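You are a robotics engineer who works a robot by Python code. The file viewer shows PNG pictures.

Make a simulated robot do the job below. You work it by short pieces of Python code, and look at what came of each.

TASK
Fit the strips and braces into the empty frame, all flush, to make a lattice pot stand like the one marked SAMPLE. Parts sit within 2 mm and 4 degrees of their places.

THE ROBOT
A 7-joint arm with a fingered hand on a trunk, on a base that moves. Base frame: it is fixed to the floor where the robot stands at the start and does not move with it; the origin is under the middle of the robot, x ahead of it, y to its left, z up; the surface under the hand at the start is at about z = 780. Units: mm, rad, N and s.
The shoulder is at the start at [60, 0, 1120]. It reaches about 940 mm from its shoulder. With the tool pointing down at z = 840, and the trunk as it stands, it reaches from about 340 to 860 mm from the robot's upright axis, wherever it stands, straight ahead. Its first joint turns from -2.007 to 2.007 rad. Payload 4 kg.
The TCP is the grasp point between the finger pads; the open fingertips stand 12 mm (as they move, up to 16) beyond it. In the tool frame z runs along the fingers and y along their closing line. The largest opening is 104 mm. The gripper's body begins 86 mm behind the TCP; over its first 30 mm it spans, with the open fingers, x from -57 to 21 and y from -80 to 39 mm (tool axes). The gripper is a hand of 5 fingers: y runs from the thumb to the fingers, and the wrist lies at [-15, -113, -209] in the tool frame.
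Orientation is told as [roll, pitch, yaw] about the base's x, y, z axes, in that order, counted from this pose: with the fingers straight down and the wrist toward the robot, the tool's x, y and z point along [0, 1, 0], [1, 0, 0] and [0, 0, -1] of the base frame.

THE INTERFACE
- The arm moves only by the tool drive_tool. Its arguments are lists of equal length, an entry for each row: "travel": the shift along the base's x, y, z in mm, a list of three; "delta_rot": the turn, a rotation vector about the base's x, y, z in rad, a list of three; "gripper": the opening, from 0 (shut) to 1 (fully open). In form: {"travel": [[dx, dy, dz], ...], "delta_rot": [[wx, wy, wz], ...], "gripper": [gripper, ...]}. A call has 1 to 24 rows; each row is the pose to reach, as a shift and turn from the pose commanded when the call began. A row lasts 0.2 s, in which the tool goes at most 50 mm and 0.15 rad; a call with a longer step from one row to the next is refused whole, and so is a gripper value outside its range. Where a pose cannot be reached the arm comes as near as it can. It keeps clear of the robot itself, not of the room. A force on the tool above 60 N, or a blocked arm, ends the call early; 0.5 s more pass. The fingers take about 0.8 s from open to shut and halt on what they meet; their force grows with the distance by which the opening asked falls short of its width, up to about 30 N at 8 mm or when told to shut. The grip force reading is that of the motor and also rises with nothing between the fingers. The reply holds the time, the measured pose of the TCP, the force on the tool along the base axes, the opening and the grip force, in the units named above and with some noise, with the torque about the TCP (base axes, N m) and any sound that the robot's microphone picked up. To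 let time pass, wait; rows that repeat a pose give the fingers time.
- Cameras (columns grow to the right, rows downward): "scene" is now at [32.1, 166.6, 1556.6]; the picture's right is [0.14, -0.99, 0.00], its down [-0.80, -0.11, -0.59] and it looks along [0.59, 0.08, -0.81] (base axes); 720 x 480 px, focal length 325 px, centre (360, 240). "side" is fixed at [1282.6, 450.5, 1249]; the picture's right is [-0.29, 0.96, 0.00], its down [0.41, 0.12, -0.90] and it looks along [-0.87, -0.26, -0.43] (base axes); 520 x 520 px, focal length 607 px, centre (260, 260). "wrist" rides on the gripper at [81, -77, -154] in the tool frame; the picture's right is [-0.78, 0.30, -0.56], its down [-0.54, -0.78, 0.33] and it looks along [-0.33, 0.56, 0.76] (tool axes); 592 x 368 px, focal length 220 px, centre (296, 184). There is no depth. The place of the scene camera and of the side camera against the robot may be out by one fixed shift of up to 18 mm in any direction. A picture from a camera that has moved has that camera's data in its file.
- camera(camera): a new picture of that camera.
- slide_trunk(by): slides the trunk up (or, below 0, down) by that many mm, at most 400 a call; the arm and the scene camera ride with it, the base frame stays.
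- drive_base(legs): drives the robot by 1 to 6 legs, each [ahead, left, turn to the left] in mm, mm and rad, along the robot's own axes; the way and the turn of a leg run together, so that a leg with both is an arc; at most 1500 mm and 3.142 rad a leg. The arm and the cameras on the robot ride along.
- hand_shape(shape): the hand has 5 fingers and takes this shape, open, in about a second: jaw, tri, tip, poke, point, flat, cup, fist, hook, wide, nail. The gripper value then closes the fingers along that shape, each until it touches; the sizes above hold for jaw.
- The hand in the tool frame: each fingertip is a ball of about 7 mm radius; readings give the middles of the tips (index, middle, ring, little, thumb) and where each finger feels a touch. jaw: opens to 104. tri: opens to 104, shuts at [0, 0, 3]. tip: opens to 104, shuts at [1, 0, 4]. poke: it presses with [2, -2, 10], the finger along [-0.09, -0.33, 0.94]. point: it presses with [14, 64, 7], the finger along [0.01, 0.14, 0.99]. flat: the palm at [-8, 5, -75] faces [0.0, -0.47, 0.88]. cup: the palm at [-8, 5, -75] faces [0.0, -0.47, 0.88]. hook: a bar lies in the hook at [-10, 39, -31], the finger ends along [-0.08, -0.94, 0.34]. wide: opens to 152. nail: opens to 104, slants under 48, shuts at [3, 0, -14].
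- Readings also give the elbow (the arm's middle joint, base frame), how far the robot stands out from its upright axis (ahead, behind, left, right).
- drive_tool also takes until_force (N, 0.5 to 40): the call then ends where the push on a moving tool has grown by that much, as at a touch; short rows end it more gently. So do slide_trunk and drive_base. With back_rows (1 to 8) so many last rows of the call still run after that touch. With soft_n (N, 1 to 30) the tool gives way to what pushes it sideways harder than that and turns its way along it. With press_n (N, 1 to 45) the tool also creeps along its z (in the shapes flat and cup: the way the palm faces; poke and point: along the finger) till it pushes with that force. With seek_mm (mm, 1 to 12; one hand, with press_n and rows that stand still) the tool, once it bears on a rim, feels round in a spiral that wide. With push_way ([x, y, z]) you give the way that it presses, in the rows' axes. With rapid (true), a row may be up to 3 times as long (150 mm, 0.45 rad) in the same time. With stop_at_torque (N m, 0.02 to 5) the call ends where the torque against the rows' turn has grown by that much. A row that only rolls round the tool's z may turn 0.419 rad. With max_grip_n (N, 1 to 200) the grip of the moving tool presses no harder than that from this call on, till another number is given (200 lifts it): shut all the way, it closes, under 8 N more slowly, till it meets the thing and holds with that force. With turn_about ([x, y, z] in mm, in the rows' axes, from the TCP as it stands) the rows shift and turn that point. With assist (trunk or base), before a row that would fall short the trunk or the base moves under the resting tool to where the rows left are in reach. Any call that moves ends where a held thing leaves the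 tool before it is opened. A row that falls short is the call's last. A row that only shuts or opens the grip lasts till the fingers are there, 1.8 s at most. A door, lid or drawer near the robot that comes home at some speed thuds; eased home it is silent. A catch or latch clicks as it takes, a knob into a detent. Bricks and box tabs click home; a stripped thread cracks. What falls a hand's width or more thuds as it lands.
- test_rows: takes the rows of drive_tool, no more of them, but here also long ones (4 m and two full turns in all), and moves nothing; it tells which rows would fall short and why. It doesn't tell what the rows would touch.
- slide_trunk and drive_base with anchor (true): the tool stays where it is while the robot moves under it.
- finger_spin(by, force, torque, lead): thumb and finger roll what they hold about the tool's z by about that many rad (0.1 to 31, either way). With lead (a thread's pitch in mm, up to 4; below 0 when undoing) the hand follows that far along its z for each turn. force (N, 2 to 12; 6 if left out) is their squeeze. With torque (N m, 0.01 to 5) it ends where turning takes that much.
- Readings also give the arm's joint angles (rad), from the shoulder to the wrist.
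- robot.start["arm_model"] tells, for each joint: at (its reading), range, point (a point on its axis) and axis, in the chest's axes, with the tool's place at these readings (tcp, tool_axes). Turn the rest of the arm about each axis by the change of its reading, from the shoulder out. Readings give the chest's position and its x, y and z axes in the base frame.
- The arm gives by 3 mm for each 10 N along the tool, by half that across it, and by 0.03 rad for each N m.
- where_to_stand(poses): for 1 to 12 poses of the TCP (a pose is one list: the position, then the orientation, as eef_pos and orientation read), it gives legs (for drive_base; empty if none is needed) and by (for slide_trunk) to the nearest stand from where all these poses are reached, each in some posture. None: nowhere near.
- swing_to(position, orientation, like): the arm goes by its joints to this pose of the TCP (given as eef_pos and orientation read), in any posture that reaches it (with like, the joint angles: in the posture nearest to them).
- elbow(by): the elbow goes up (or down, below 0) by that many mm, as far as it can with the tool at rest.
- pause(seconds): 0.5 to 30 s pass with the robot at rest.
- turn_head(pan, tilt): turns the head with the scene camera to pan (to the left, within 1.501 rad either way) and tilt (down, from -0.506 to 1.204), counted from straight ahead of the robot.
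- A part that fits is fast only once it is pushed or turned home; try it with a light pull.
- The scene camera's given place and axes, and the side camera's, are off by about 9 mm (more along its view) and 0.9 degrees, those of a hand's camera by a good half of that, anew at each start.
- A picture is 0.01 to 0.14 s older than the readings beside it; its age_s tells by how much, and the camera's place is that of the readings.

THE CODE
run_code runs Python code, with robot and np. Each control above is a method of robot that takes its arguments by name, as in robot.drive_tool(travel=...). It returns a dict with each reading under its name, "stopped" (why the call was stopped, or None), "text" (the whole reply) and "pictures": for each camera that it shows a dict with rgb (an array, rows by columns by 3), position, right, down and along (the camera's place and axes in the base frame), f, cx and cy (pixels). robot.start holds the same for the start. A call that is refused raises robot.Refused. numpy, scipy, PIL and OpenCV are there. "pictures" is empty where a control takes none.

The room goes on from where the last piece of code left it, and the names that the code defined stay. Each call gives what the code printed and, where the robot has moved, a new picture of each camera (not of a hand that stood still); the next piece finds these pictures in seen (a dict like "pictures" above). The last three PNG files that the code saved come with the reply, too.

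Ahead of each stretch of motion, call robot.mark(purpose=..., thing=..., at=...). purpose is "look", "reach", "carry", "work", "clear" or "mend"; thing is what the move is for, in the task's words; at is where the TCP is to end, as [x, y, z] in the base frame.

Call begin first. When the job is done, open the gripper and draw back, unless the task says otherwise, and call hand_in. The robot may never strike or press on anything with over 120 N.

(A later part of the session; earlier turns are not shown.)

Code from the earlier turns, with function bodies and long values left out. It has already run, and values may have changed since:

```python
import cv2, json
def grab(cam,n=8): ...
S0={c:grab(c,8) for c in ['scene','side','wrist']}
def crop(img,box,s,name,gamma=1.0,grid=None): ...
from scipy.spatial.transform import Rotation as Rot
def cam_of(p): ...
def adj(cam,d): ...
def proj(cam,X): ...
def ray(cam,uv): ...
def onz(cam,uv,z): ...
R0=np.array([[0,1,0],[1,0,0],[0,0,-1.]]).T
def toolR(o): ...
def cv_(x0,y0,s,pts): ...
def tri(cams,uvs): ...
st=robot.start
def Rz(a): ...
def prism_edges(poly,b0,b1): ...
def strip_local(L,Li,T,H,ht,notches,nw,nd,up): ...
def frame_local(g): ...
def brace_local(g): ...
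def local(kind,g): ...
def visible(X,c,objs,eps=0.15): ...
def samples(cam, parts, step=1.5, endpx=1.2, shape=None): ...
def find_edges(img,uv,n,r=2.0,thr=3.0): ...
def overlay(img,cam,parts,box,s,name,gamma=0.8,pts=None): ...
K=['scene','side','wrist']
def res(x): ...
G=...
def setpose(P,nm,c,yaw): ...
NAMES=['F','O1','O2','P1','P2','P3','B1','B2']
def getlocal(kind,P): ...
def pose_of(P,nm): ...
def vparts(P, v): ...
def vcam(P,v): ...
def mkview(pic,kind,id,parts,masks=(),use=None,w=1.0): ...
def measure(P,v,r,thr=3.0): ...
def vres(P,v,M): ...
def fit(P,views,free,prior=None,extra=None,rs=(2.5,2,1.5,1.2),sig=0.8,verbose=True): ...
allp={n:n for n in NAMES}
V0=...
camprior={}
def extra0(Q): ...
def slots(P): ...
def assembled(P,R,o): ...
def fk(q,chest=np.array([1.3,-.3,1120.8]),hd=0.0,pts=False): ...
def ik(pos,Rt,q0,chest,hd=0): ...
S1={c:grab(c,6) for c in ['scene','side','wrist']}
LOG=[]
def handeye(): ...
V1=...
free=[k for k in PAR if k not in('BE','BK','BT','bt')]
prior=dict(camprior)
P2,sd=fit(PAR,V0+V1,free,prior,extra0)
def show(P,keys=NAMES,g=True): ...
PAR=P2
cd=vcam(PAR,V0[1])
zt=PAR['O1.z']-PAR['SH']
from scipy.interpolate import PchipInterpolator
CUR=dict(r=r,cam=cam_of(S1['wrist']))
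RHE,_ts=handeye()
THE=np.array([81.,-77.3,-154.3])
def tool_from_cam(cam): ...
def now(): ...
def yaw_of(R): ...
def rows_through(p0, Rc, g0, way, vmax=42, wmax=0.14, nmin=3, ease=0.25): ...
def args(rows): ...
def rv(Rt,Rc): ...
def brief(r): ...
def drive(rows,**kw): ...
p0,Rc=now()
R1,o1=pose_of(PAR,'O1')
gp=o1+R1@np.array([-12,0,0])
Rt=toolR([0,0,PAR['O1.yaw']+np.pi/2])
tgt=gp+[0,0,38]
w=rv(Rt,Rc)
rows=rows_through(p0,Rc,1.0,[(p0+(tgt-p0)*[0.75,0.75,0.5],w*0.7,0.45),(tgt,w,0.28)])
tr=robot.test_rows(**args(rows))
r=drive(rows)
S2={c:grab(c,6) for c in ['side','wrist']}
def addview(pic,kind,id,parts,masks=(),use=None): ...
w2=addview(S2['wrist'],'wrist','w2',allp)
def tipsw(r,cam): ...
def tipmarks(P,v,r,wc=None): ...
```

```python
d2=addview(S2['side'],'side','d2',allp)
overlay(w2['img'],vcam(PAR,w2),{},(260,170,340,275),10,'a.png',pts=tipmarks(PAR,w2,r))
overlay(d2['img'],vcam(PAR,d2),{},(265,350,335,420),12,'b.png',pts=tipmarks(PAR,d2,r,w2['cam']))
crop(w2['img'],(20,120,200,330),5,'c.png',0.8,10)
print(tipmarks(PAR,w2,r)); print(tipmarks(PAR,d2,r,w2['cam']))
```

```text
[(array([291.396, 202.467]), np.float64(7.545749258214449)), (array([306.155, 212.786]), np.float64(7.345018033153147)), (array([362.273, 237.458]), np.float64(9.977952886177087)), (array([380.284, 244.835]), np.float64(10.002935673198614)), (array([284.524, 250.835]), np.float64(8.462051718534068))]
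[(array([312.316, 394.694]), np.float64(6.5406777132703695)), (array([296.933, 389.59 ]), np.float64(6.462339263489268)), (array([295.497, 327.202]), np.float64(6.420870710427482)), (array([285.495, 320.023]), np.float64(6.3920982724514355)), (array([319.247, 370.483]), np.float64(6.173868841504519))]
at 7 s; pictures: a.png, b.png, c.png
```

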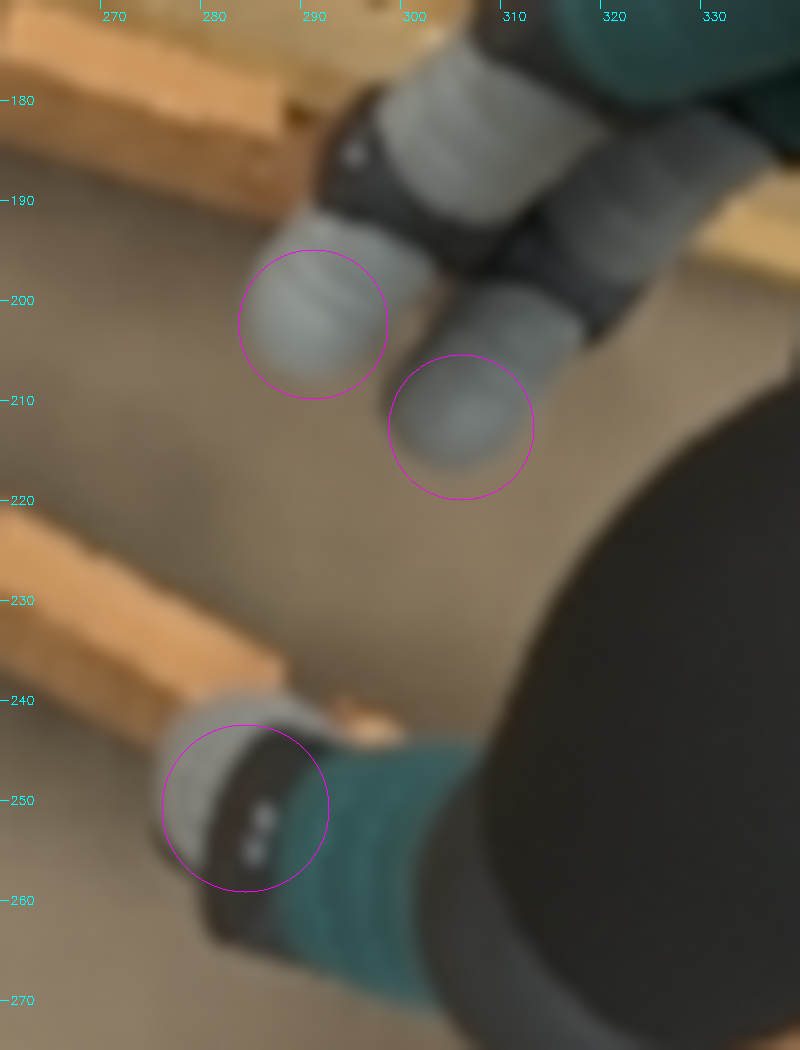

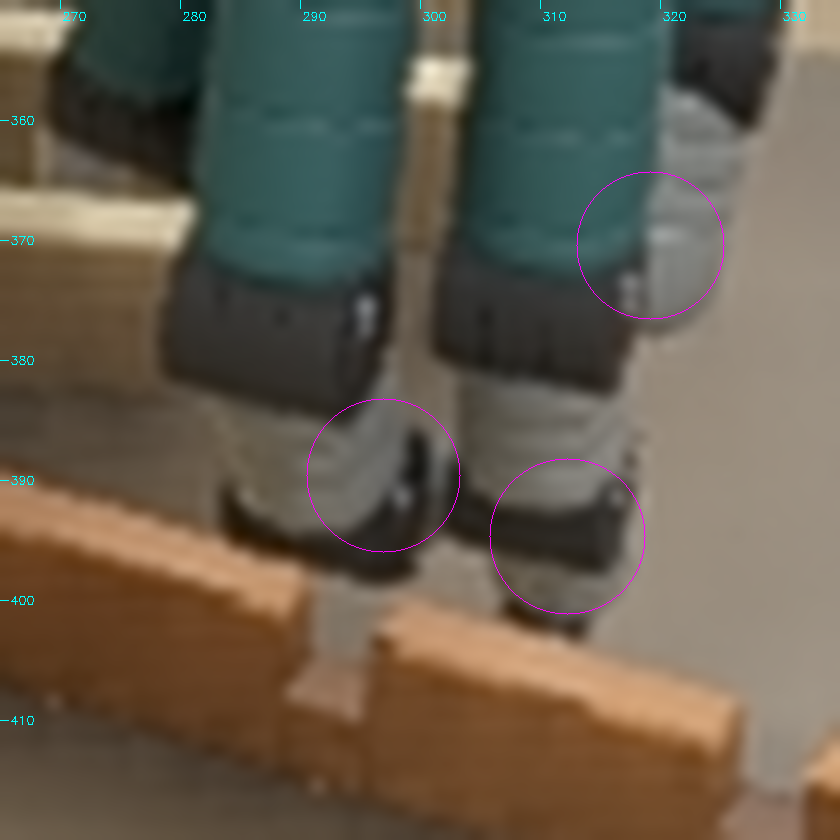

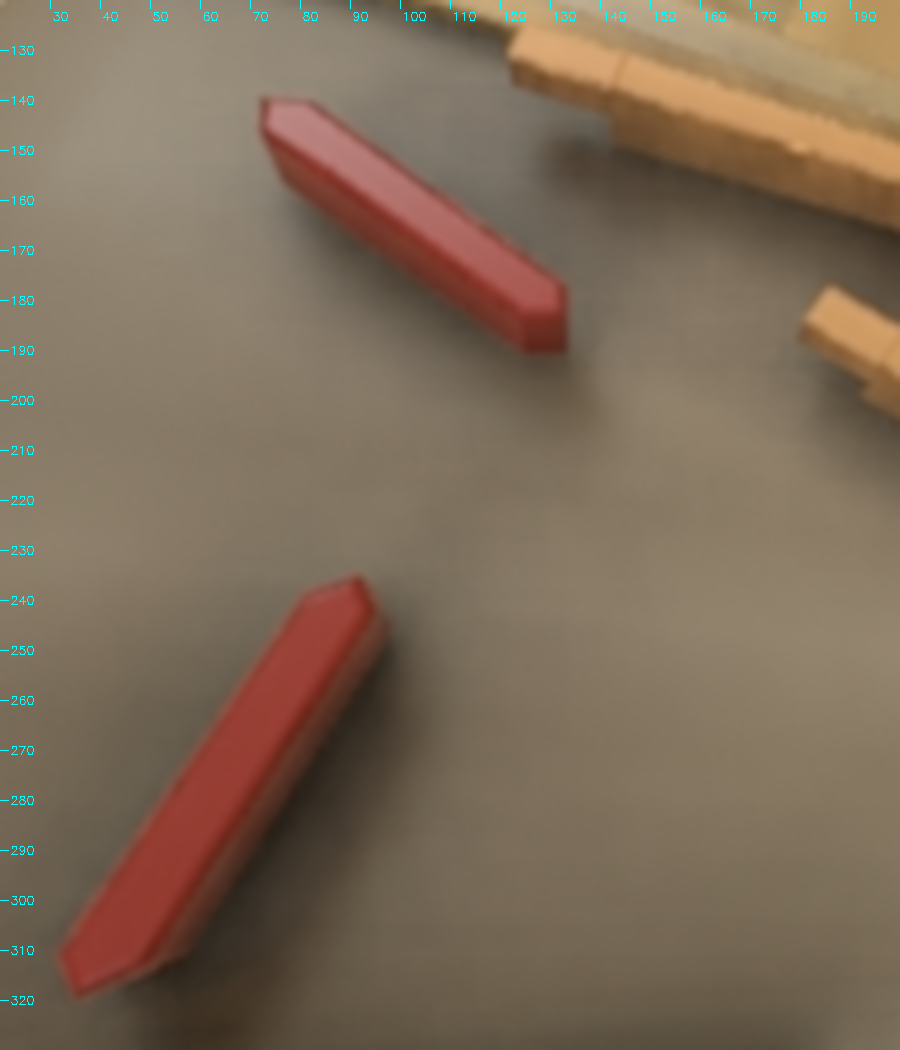

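```python
HAND=[(352,140),(380,143),(420,165),(460,200),(490,228),(592,228),(592,368),(425,368),(420,335),(385,295),(372,262),(335,280),(318,284),(300,275),(298,245),(310,215),(345,195),(343,160)]
def fingermask(P,v,r):
    m=tipmarks(P,v,r);out=[HAND]
    def hull(pts): return cv2.convexHull(np.array(pts,np.float32))[:,0].tolist()
    circ=lambda u,rad:[u+rad*np.array([np.cos(a),np.sin(a)]) for a in np.linspace(0,6.28,12)]
    out.append(hull(circ(m[0][0],m[0][1]+3.5)+circ(m[1][0],m[1][1]+3.5)+[(300,172),(308,158),(355,140),(355,195)]))
    out.append(hull(circ(m[4][0],m[4][1]+4)+circ(m[4][0]+[3,8],12)+[(305,278),(320,240)]))
    return out
w2['masks']=fingermask(PAR,w2,r)
TIPOBS=[(w2,tipsw(r,w2['cam'])[[0,1,4]],np.array([(291.2,200.3),(305.5,209.8),(284.6,248)]),0.7),(d2,tipsw(r,w2['cam'])[[0,4]],np.array([(311.7,396),(319.3,371.5)]),1.0)]
def extra1(Q):
    e=list(extra0(Q))
    for v,X,uv,s in TIPOBS: e+=list(((proj(vcam(Q,v),X)-uv)/s).ravel())
    return e
PAR['BE']=0.2;PAR['BC']=3.6
VALL=V0+V1+[w2]
free=[k for k in PAR if k not in('BE','BK','bt')]
prior=dict(camprior);prior.update({k:(PAR[k],3) for k in G})
P3,sd=fit(PAR,VALL,free,prior,extra1,rs=(3.5,3,2,1.5,1.2))
show(P3)
for k in ['w1','w2']: print(k,np.array([P3[f'{k}.{j}'] for j in range(6)]))
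for v,X,uv,s in TIPOBS: print(proj(vcam(P3,v),X)-uv)
overlay(w2['img'],vcam(P3,w2),vparts(P3,w2),(0,100,420,368),3.6,'a.png',pts=tipmarks(P3,w2,r))
```

```text
n 9278 mad 0.19 prior chi2 43.3
{'L': 215.43, 'W': 151.95, 't': 13.88, 'H': 19.95, 'nw': 8.64, 'nd': 9.8, 'bt': 8.5, 'a0': 10.1, 'p': 43.89, 'b0': 0.01, 'q': 44.02, 'OL': 214.77, 'OLi': 186.52, 'PL': 151.96, 'PLi': 123.48, 'T': 8.06, 'SH': 18.72, 'ht': 8.76, 'snw': 8.65, 'snd': 9.64, 'pb0': -0.07, 'BL': 48.7, 'BT': 6.6, 'BH': 19.82, 'BC': 3.76, 'BE': 0.2, 'BK': 1.2}
F [520.69, 215.24, 809.68] 98.16 [0.0, 0.0]
O1 [736.64, 329.61, 807.56] -99.89 [0.0, 0.0]
O2 [794.17, 385.66, 807.57] -81.95 [0.0, 0.0]
P1 [650.39, 248.79, 807.56] 94.2 [0.0, 0.0]
P2 [687.2, 228.64, 807.55] 97.0 [0.0, 0.0]
P3 [630.19, 452.03, 807.57] 99.5 [0.0, 0.0]
B1 [671.49, 471.8, 808.62] -1.35 [0.0, 0.0]
B2 [745.67, 488.9, 808.61] 71.68 [0.0, 0.0]
scene [  0.864   1.194 -16.429   0.009   0.004   0.004]
side [-10.791   3.915   1.424   0.01    0.006  -0.002]
wrist [ 0.908 -0.634 -6.739  0.006  0.005  0.005]
w1 [-0.151  0.393 -0.201 -0.002 -0.001 -0.   ]
w2 [ 0.14   0.415  0.034 -0.002  0.001  0.001]
[[-0.052  0.177]
 [ 0.266  0.934]
 [-0.113  0.122]]
[[ 0.53  -0.832]
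 [-0.129 -0.524]]
at 7 s; pictures: a.png
```

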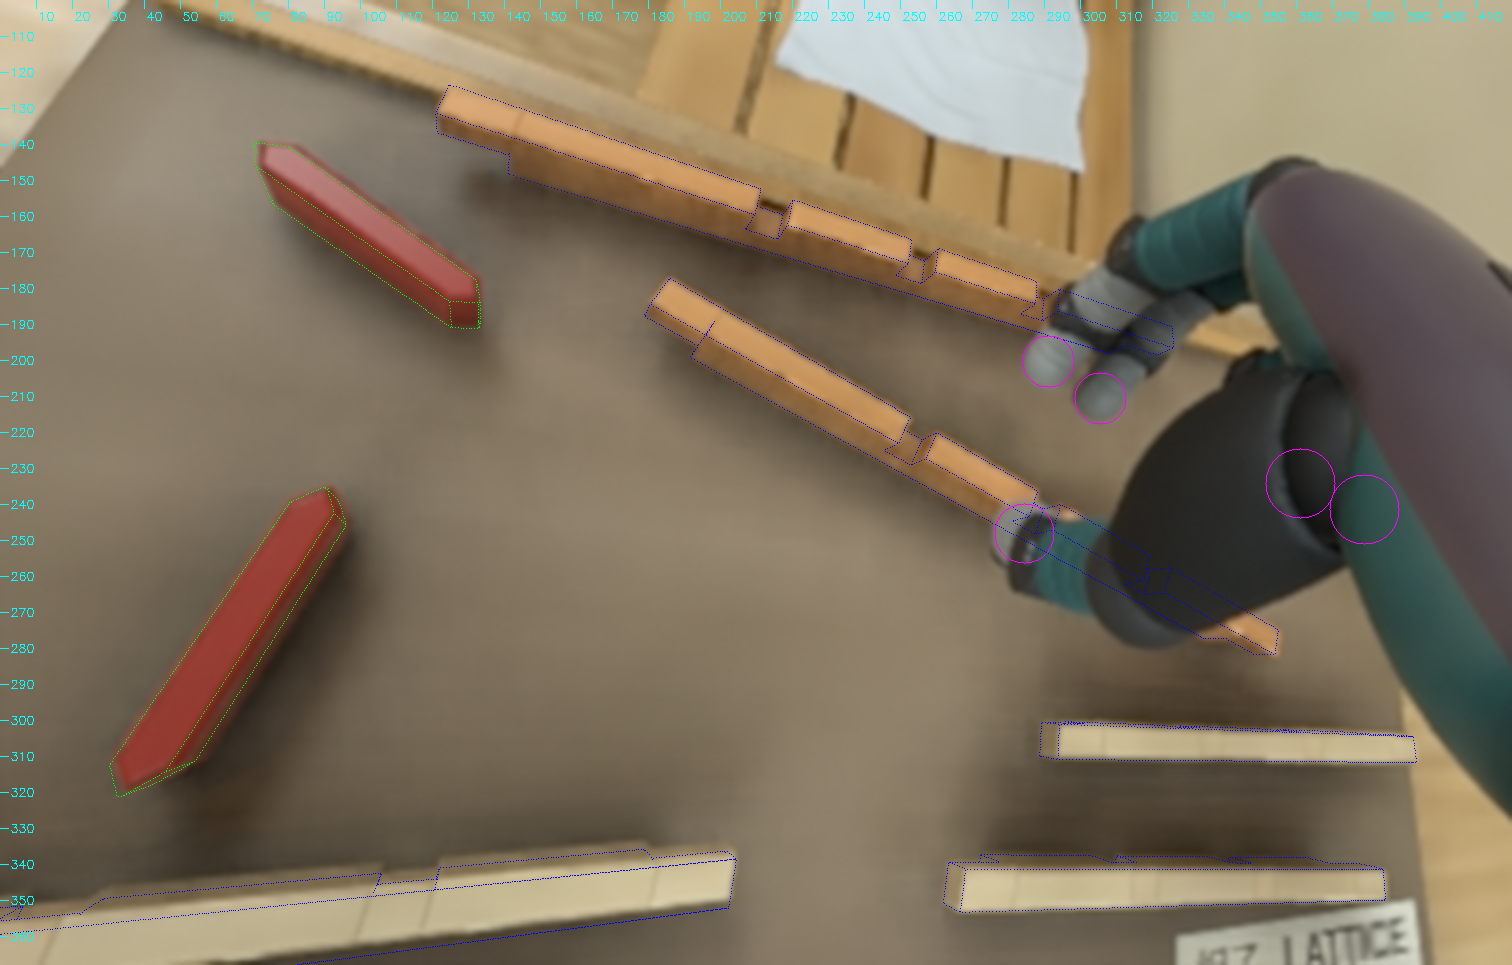

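```python
PAR=P3
p0,Rc=now()
R1,o1=pose_of(PAR,'O1');Rt=toolR([0,0,PAR['O1.yaw']+np.pi/2])
tgt=o1+R1@np.array([-12,0,0])+Rt@np.array([0,0.3,0])+[0,0,-3.0];w=rv(Rt,Rc)
robot.mark(purpose="reach",thing="first orange strip",at=tgt.round(1).tolist())
d=tgt-p0
rows=[np.r_[d*[.6,.6,.2],w*.6,.26],np.r_[d*[1,1,.55],w,.24],np.r_[d*[1,1,.85],w,.22],np.r_[d,w,.2],np.r_[d,w,.2],np.r_[d,w,0]]
print(tgt)
r=drive(rows,max_grip_n=15)
S3={c:grab(c,4) for c in ['side','wrist']}
w3=addview(S3['wrist'],'wrist','w3',allp);d3=addview(S3['side'],'side','d3',allp)
overlay(w3['img'],vcam(PAR,w3),vparts(PAR,w3),(100,100,420,320),4.5,'a.png',pts=tipmarks(PAR,w3,r))
overlay(d3['img'],vcam(PAR,d3),vparts(PAR,d3),(200,350,420,470),6,'b.png',pts=tipmarks(PAR,d3,r,w3['cam']))
```

```text
[738.995 341.38  804.563]
{'stopped': None, 'time_s': 9.0, 'eef_pos': [739.3, 340.3, 805.1], 'orientation': [0.003, 0.006, -0.176], 'wrist_force': [0.1, -0.3, 1.3], 'ft_torque': [-0.01, -0.01, 0.0], 'gripper_width': 4.2, 'grip_force': 15.2}
['mean force: [0.14, -0.16, 0.0]', 'fingertips: [[8.6, 6.7, 4.3], [-9.9, 7.7, 3.3], [-24.7, -6.8, -58.0], [-36.2, -7.5, -64.1], [-0.1, -9.9, 0.9]]', 'touch: [[9.8, 3.2, 4.2], [-8.3, 3.6, 3.3], -, -, [0.4, -4.6, 3.3]]', 'joint angles: [-0.459, 1.295, -0.475, 0.99, 0.298, 0.34, 0.375]', 'elbow: [334.6, 347.8, 1215.7]', "joints allow a turn about the tool's z of: [0.873, -1.396]"]
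tool [738.588 340.04  804.252] [  0.095   0.234 -10.121]
at 9 s; pictures: scene, wrist, side, a.png, b.png
```

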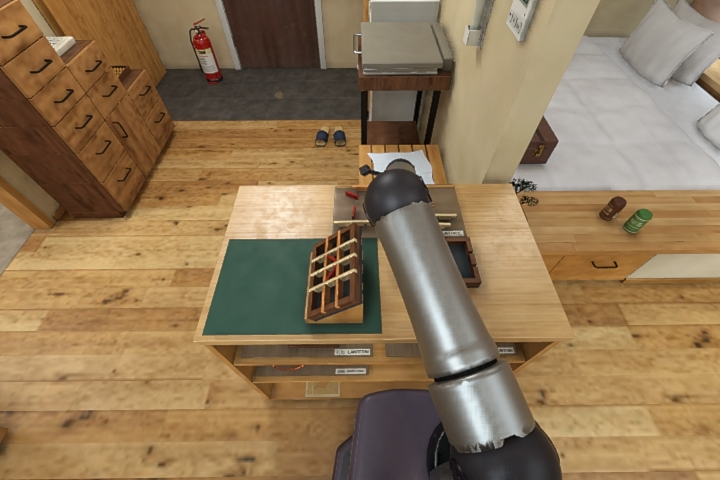

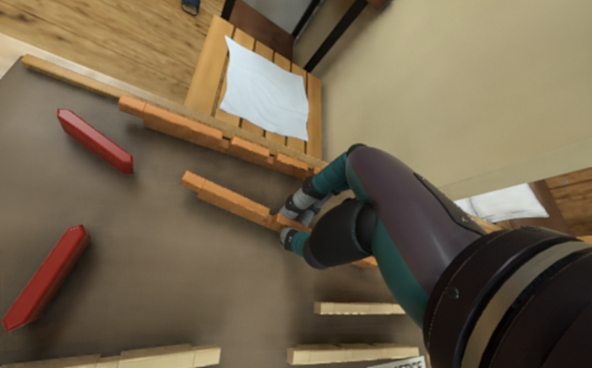

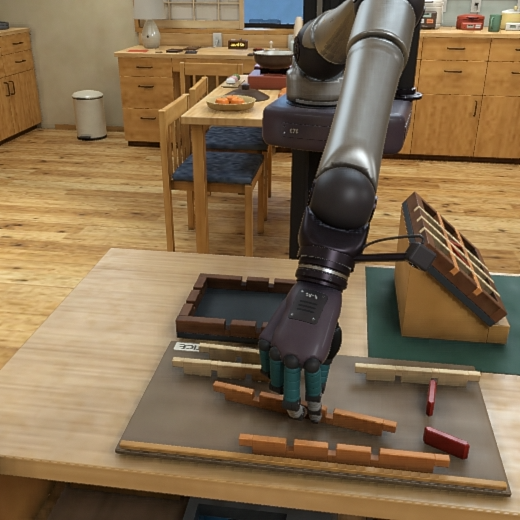

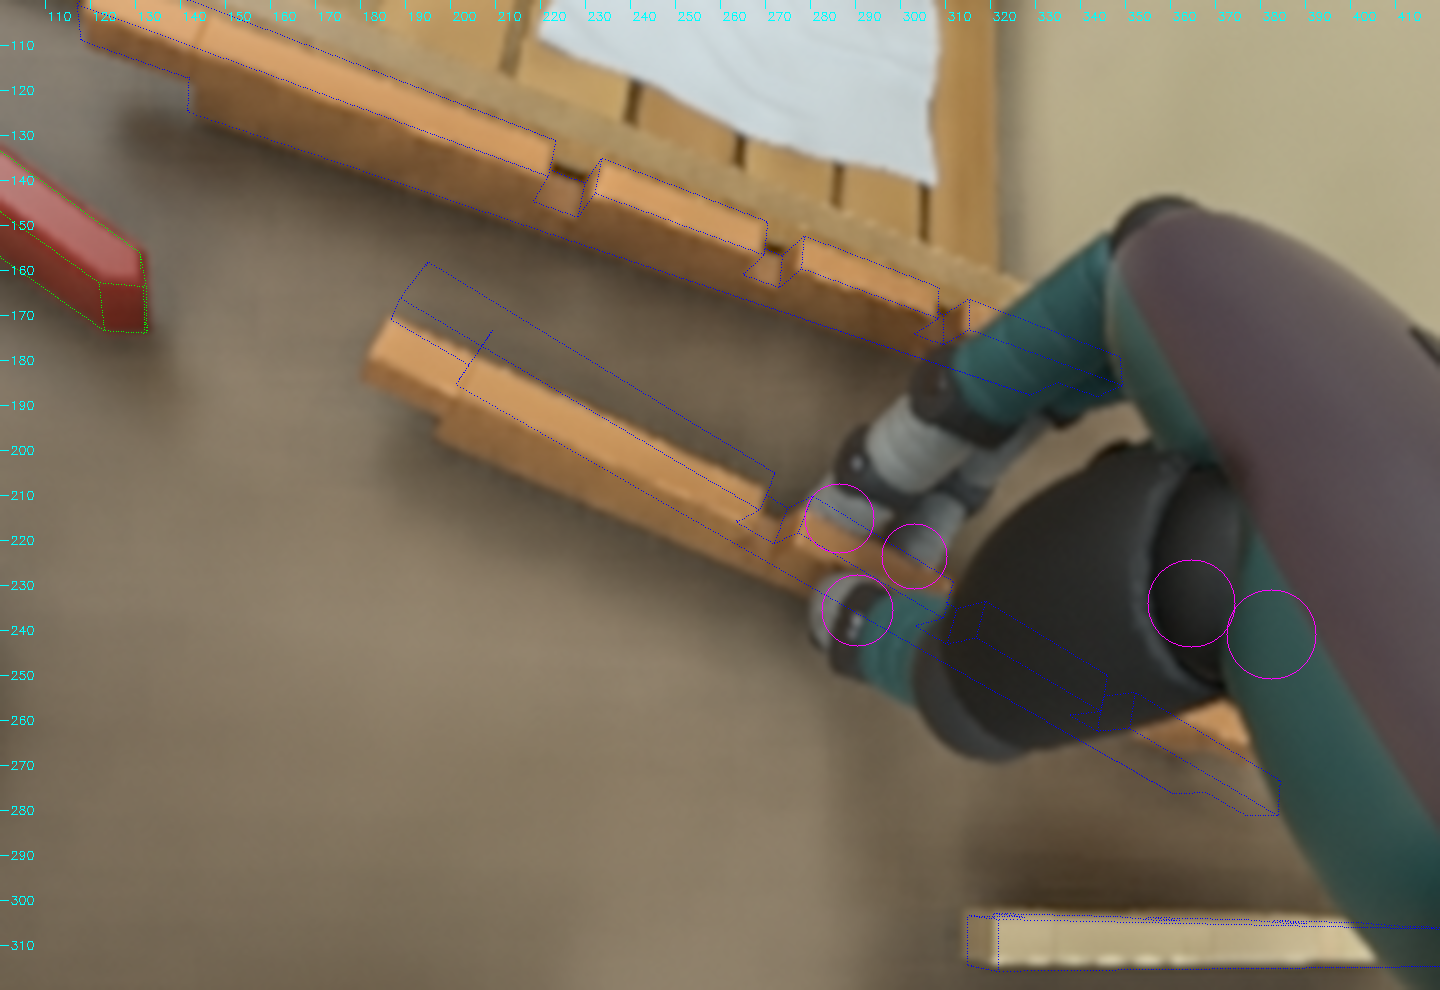

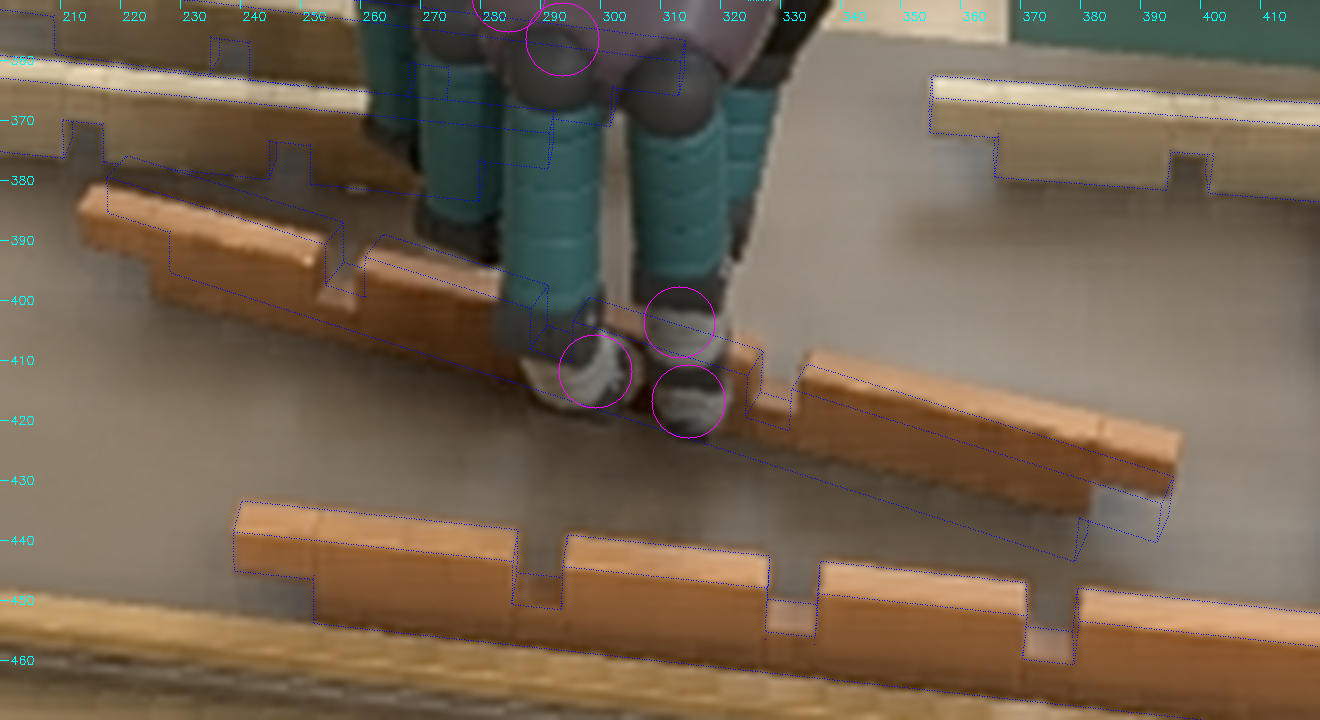

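```python
def newpose(key,src=None,R=None,o=None):
    if src is not None: R,o=pose_of(PAR,src)
    yaw=np.arctan2(R[1,0],R[0,0]);w=Rot.from_matrix(Rz(-yaw)@R).as_rotvec()
    setpose(PAR,key,o,yaw);PAR[key+'.rx']=w[0];PAR[key+'.ry']=w[1]
def keys6(k): return [k+'.'+a for a in('x','y','z','yaw','rx','ry')]
newpose('O1a','O1');PAR['O1a.yaw']+=np.radians(6.5);PAR['O1a.x']+=0.5
for v in(w3,d3): v['parts']['O1']='O1a'
w3['masks']=fingermask(PAR,w3,r);d3['masks']=[[(258,300),(345,300),(324,400),(323,426),(283,422),(282,396),(258,385)]];d3['use']=['O1']
pr=dict((k,camprior[k]) for k in camprior if k.startswith('w3'))
P4,sd=fit(PAR,[w3,d3],keys6('O1a')+[f'w3.{j}' for j in range(6)],pr,rs=(4,3,2,1.5,1.2))
show(P4,['O1a'],False);print({k:round(sd[k],4) for k in keys6('O1a')},[round(P4[f'w3.{j}'],4) for j in range(6)])
PAR=P4
overlay(w3['img'],vcam(PAR,w3),vparts(PAR,w3),(160,150,400,290),6,'a.png')
overlay(d3['img'],vcam(PAR,d3),vparts(PAR,d3),(200,370,410,450),7,'b.png')
def inhand(P,key,v):
    t,R=tool_from_cam(v['cam']);Ro,o=pose_of(P,key);return R.T@Ro,R.T@(o-t)
Rh,oh=inhand(PAR,'O1a',w3);print(Rh,oh)
def slotpose(P,nm,flip=False,F='F'):
    c,y=slots(P)[nm];R,o=pose_of(P,F);return R@Rz(y+(np.pi if flip else 0)),o+R@np.array(c)
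def tool_for(Rh,oh,Rs,os_):
    Rt=Rs@Rh.T;return os_-Rt@oh,Rt
for nm in('O1','O2'):
    Rs,os_=slotpose(PAR,nm);t,Rt=tool_for(Rh,oh,Rs,os_);print(nm,os_,t,np.degrees(yaw_of(Rt)))
```

```text
n 1827 mad 0.258 prior chi2 33.3
O1a [736.66, 329.3, 807.93] -93.77 [-2.71, 0.1]
{'O1a.x': np.float64(0.1206), 'O1a.y': np.float64(0.1294), 'O1a.z': np.float64(0.1147), 'O1a.yaw': np.float64(0.0014), 'O1a.rx': np.float64(0.0069), 'O1a.ry': np.float64(0.0015)} [np.float64(0.4822), np.float64(-0.2593), np.float64(-1.4644), np.float64(-0.0012), np.float64(0.0014), np.float64(0.0016)]
[[-0.994  0.11   0.005]
 [ 0.111  0.993  0.043]
 [-0.     0.043 -0.999]] [-10.902  -0.023  -3.693]
O1 [498.902 212.113 809.682] [499.067 201.192 806.05 ] [   0.299   -2.467 -178.19 ]
O2 [542.473 218.362 809.682] [542.638 207.441 806.05 ] [   0.299   -2.467 -178.19 ]
at 9 s; pictures: a.png, b.png
```

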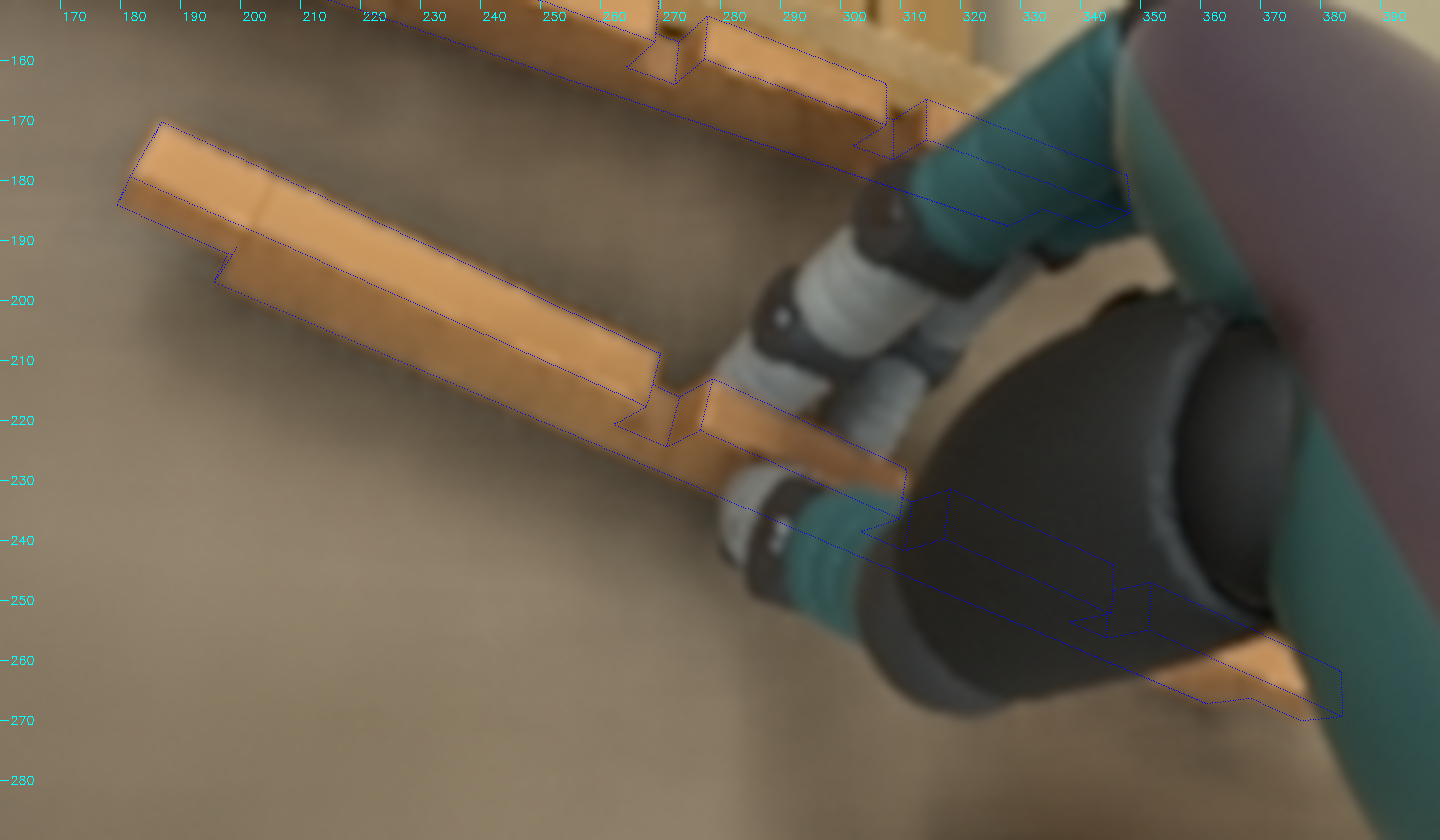

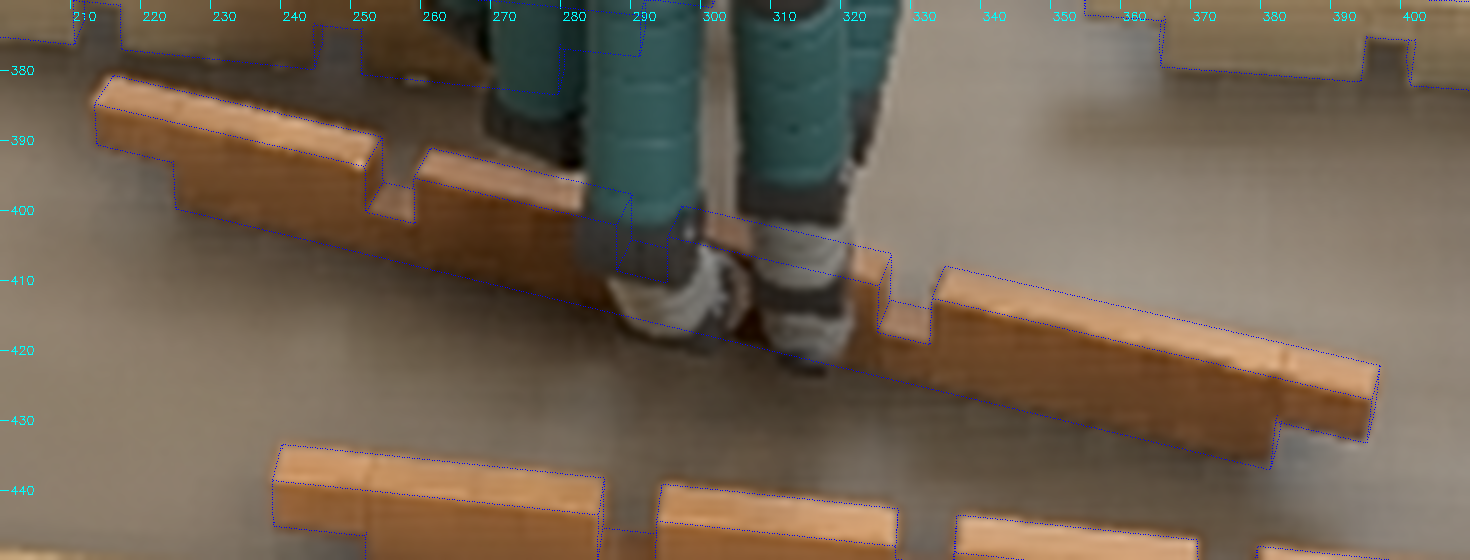

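```python
p0,Rc=now()
Rs,os_=slotpose(PAR,'O1');tS,RtS=tool_for(Rh,oh,Rs,os_);hov=tS+[0,0,28]
def carry_rows(p0,Rc,hov,Rt,sign,zc,n=24,g=0.0,n0=1,wmax=0.147):
    w=rv(Rt,Rc);ang=np.linalg.norm(w)
    # yaw part with the wanted sign, small tilt blended in
    dy=(yaw_of(Rt)[2]-yaw_of(Rc)[2]+np.pi)%(2*np.pi)-np.pi
    if sign and np.sign(dy)!=sign: dy+=sign*2*np.pi
    tilt=Rot.from_matrix(Rt@(Rz(dy)@Rc).T).as_rotvec()
    v=np.ones(n);v[:n0]=0;v[n0]=.15;v[n0+1]=.6;v[-1]=.2;v[-2]=.6
    s=np.cumsum(v)/v.sum()
    k=np.arange(1,n+1);u=np.clip((k-n0-1)/(n-n0-2),0,1);u=u*u*(3-2*u)
    zs=PchipInterpolator([0,1,2,3,5,n-6 if n>12 else n-3,n-2,n],[p0[2],p0[2]+7,p0[2]+21,p0[2]+38,zc,zc,hov[2]+(8 if n>12 else 14),hov[2]])(k)
    rows=[];prev=np.zeros(3)
    for i in range(n):
        Rr=Rot.from_rotvec(tilt*s[i])*Rot.from_rotvec([0,0,dy*s[i]]);wv=Rr.as_rotvec()
        if wv[2]*dy<0 and np.linalg.norm(wv)>2: wv=wv-2*np.pi*wv/np.linalg.norm(wv)
        rows.append(np.r_[(hov-p0)[:2]*u[i],zs[i]-p0[2],wv,g])
    rows=np.array(rows)
    st_=[(Rot.from_rotvec(a)*Rot.from_rotvec(b).inv()).magnitude() for a,b in zip(rows[:,3:6],np.r_[[[0,0,0]],rows[:-1,3:6]])]
    print('max turn',round(max(st_),3),'max step',np.linalg.norm(np.diff(rows[:,:3],axis=0),axis=1).max().round(1))
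    return rows
rows=carry_rows(p0,Rc,hov,RtS,-1,868)
tr=robot.test_rows(**args(rows));print(tr['text'])
q=np.array(r['joint angles']);ch=np.array(r['chest position'])
for row in rows[::2].tolist()+[rows[-1]]:
    row=np.array(row);q,e=ik(p0+row[:3],Rot.from_rotvec(row[3:6]).as_matrix()@Rc,q,ch);pts=fk(q,ch,0,True)[2];print(q,round(e,1),pts[3],pts[5])
```

```text
max turn 0.143 max step 19.8
every row is in reach
fingertips at the last pose, as now bent (base frame): [[492.0, 192.0, 832.0], [491.0, 210.0, 833.0], [508.0, 227.0, 893.0], [509.0, 238.0, 899.0], [509.0, 202.0, 833.0]]
[-0.463  1.29  -0.48   0.99   0.296  0.352  0.378] 0.0 [ 335.029  350.9   1216.87 ] [ 624.948  344.726 1020.886]
[-0.525  1.258 -0.581  0.999  0.303  0.443  0.513] 0.0 [ 322.36   367.427 1227.714] [ 624.886  355.956 1052.08 ]
[-0.63   1.276 -0.767  0.981  0.302  0.642  0.85 ] 0.0 [ 304.741  397.864 1221.853] [ 623.447  380.257 1078.267]
[-0.687  1.319 -0.877  0.968  0.307  0.824  1.134] 0.0 [ 296.226  415.585 1207.267] [ 621.046  395.296 1078.498]
[-0.717  1.343 -0.943  0.971  0.323  1.002  1.372] 0.0 [ 291.086  424.784 1199.056] [ 618.735  400.316 1078.438]
[-0.729  1.354 -0.981  0.991  0.351  1.167  1.578] 0.0 [ 288.993  428.376 1195.502] [ 617.008  395.051 1078.044]
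[-0.726  1.355 -1.004  1.024  0.391  1.314  1.765] 0.0 [ 289.826  427.591 1195.05 ] [ 615.96   379.864 1077.322]
[-0.708  1.351 -1.017  1.064  0.443  1.442  1.941] 0.0 [ 293.602  422.811 1196.374] [ 615.477  355.833 1076.328]
[-0.676  1.345 -1.024  1.104  0.508  1.553  2.114] 0.0 [ 300.253  414.083 1198.345] [ 615.454  324.785 1075.16 ]
[-0.629  1.345 -1.024  1.133  0.589  1.647  2.291] 0.0 [ 309.96   401.374 1198.362] [ 615.998  289.256 1070.805]
[-0.565  1.368 -1.008  1.139  0.693  1.713  2.487] 0.0 [ 323.675  384.269 1190.463] [ 617.625  252.411 1053.688]
[-0.508  1.386 -0.991  1.128  0.786  1.758  2.657] 0.0 [ 334.691  368.078 1184.431] [ 620.153  224.277 1041.835]
[-0.5    1.392 -0.987  1.122  0.801  1.761  2.681] 0.0 [ 336.484  365.677 1182.208] [ 620.83   221.095 1038.18 ]
at 9 s; pictures: scene, wrist, side
```

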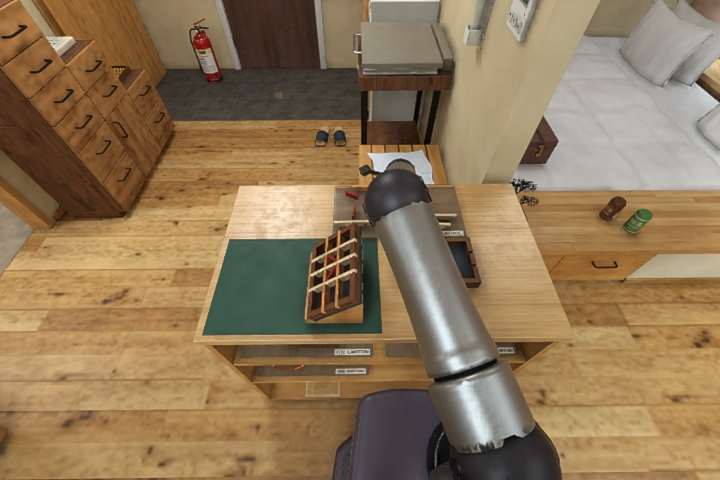

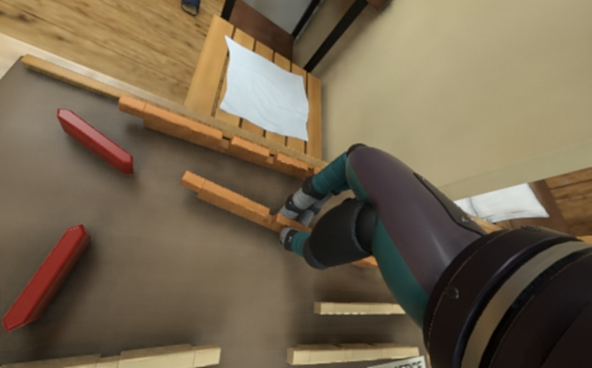

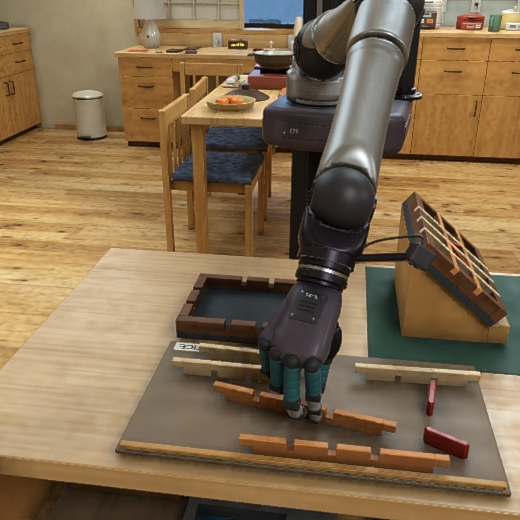

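```python
robot.mark(purpose="carry",thing="first orange strip",at=tS.round(1).tolist())
r=drive(rows)
print('wanted',hov,np.degrees(yaw_of(RtS)))
S4={c:grab(c,6) for c in ['side','wrist']}
w4=addview(S4['wrist'],'wrist','w4',allp);d4=addview(S4['side'],'side','d4',allp)
t,R=tool_from_cam(w4['cam']);newpose('O1b',R=R@Rh,o=t+R@oh)
for v in(w4,d4): v['parts']['O1']='O1b'
w4['masks']=fingermask(PAR,w4,r)
overlay(w4['img'],vcam(PAR,w4),vparts(PAR,w4),(100,90,440,368),4.4,'a.png',pts=tipmarks(PAR,w4,r))
overlay(d4['img'],vcam(PAR,d4),vparts(PAR,d4),(165,245,345,355),8,'b.png',pts=tipmarks(PAR,d4,r,w4['cam']))
```

```text
{'stopped': None, 'time_s': 14.2, 'eef_pos': [498.7, 202.0, 836.6], 'orientation': [0.008, -0.049, -3.11], 'wrist_force': [-1.1, 0.5, -0.6], 'ft_torque': [0.01, 0.04, -0.01], 'gripper_width': 1.7, 'grip_force': 14.8}
['fingertips: [[8.2, 7.9, 5.4], [-9.8, 8.3, 4.1], [-25.4, -3.5, -64.5], [-37.4, -5.2, -70.0], [-0.2, -9.4, 3.1]]', 'touch: [[8.0, 2.4, 4.1], [-10.7, 3.4, 4.3], -, -, [0.2, -4.9, 3.1]]', 'joint angles: [-0.51, 1.407, -1.021, 1.119, 0.824, 1.782, 2.67]', 'elbow: [332.6, 368.0, 1177.8]', "joints allow a turn about the tool's z of: [0.524, -3.491]"]
tool [496.622 202.592 835.774] [   0.366   -2.886 -178.192]
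wanted [499.067 201.192 834.05 ] [   0.299   -2.467 -178.19 ]
at 14 s; pictures: scene, wrist, side, a.png, b.png
```

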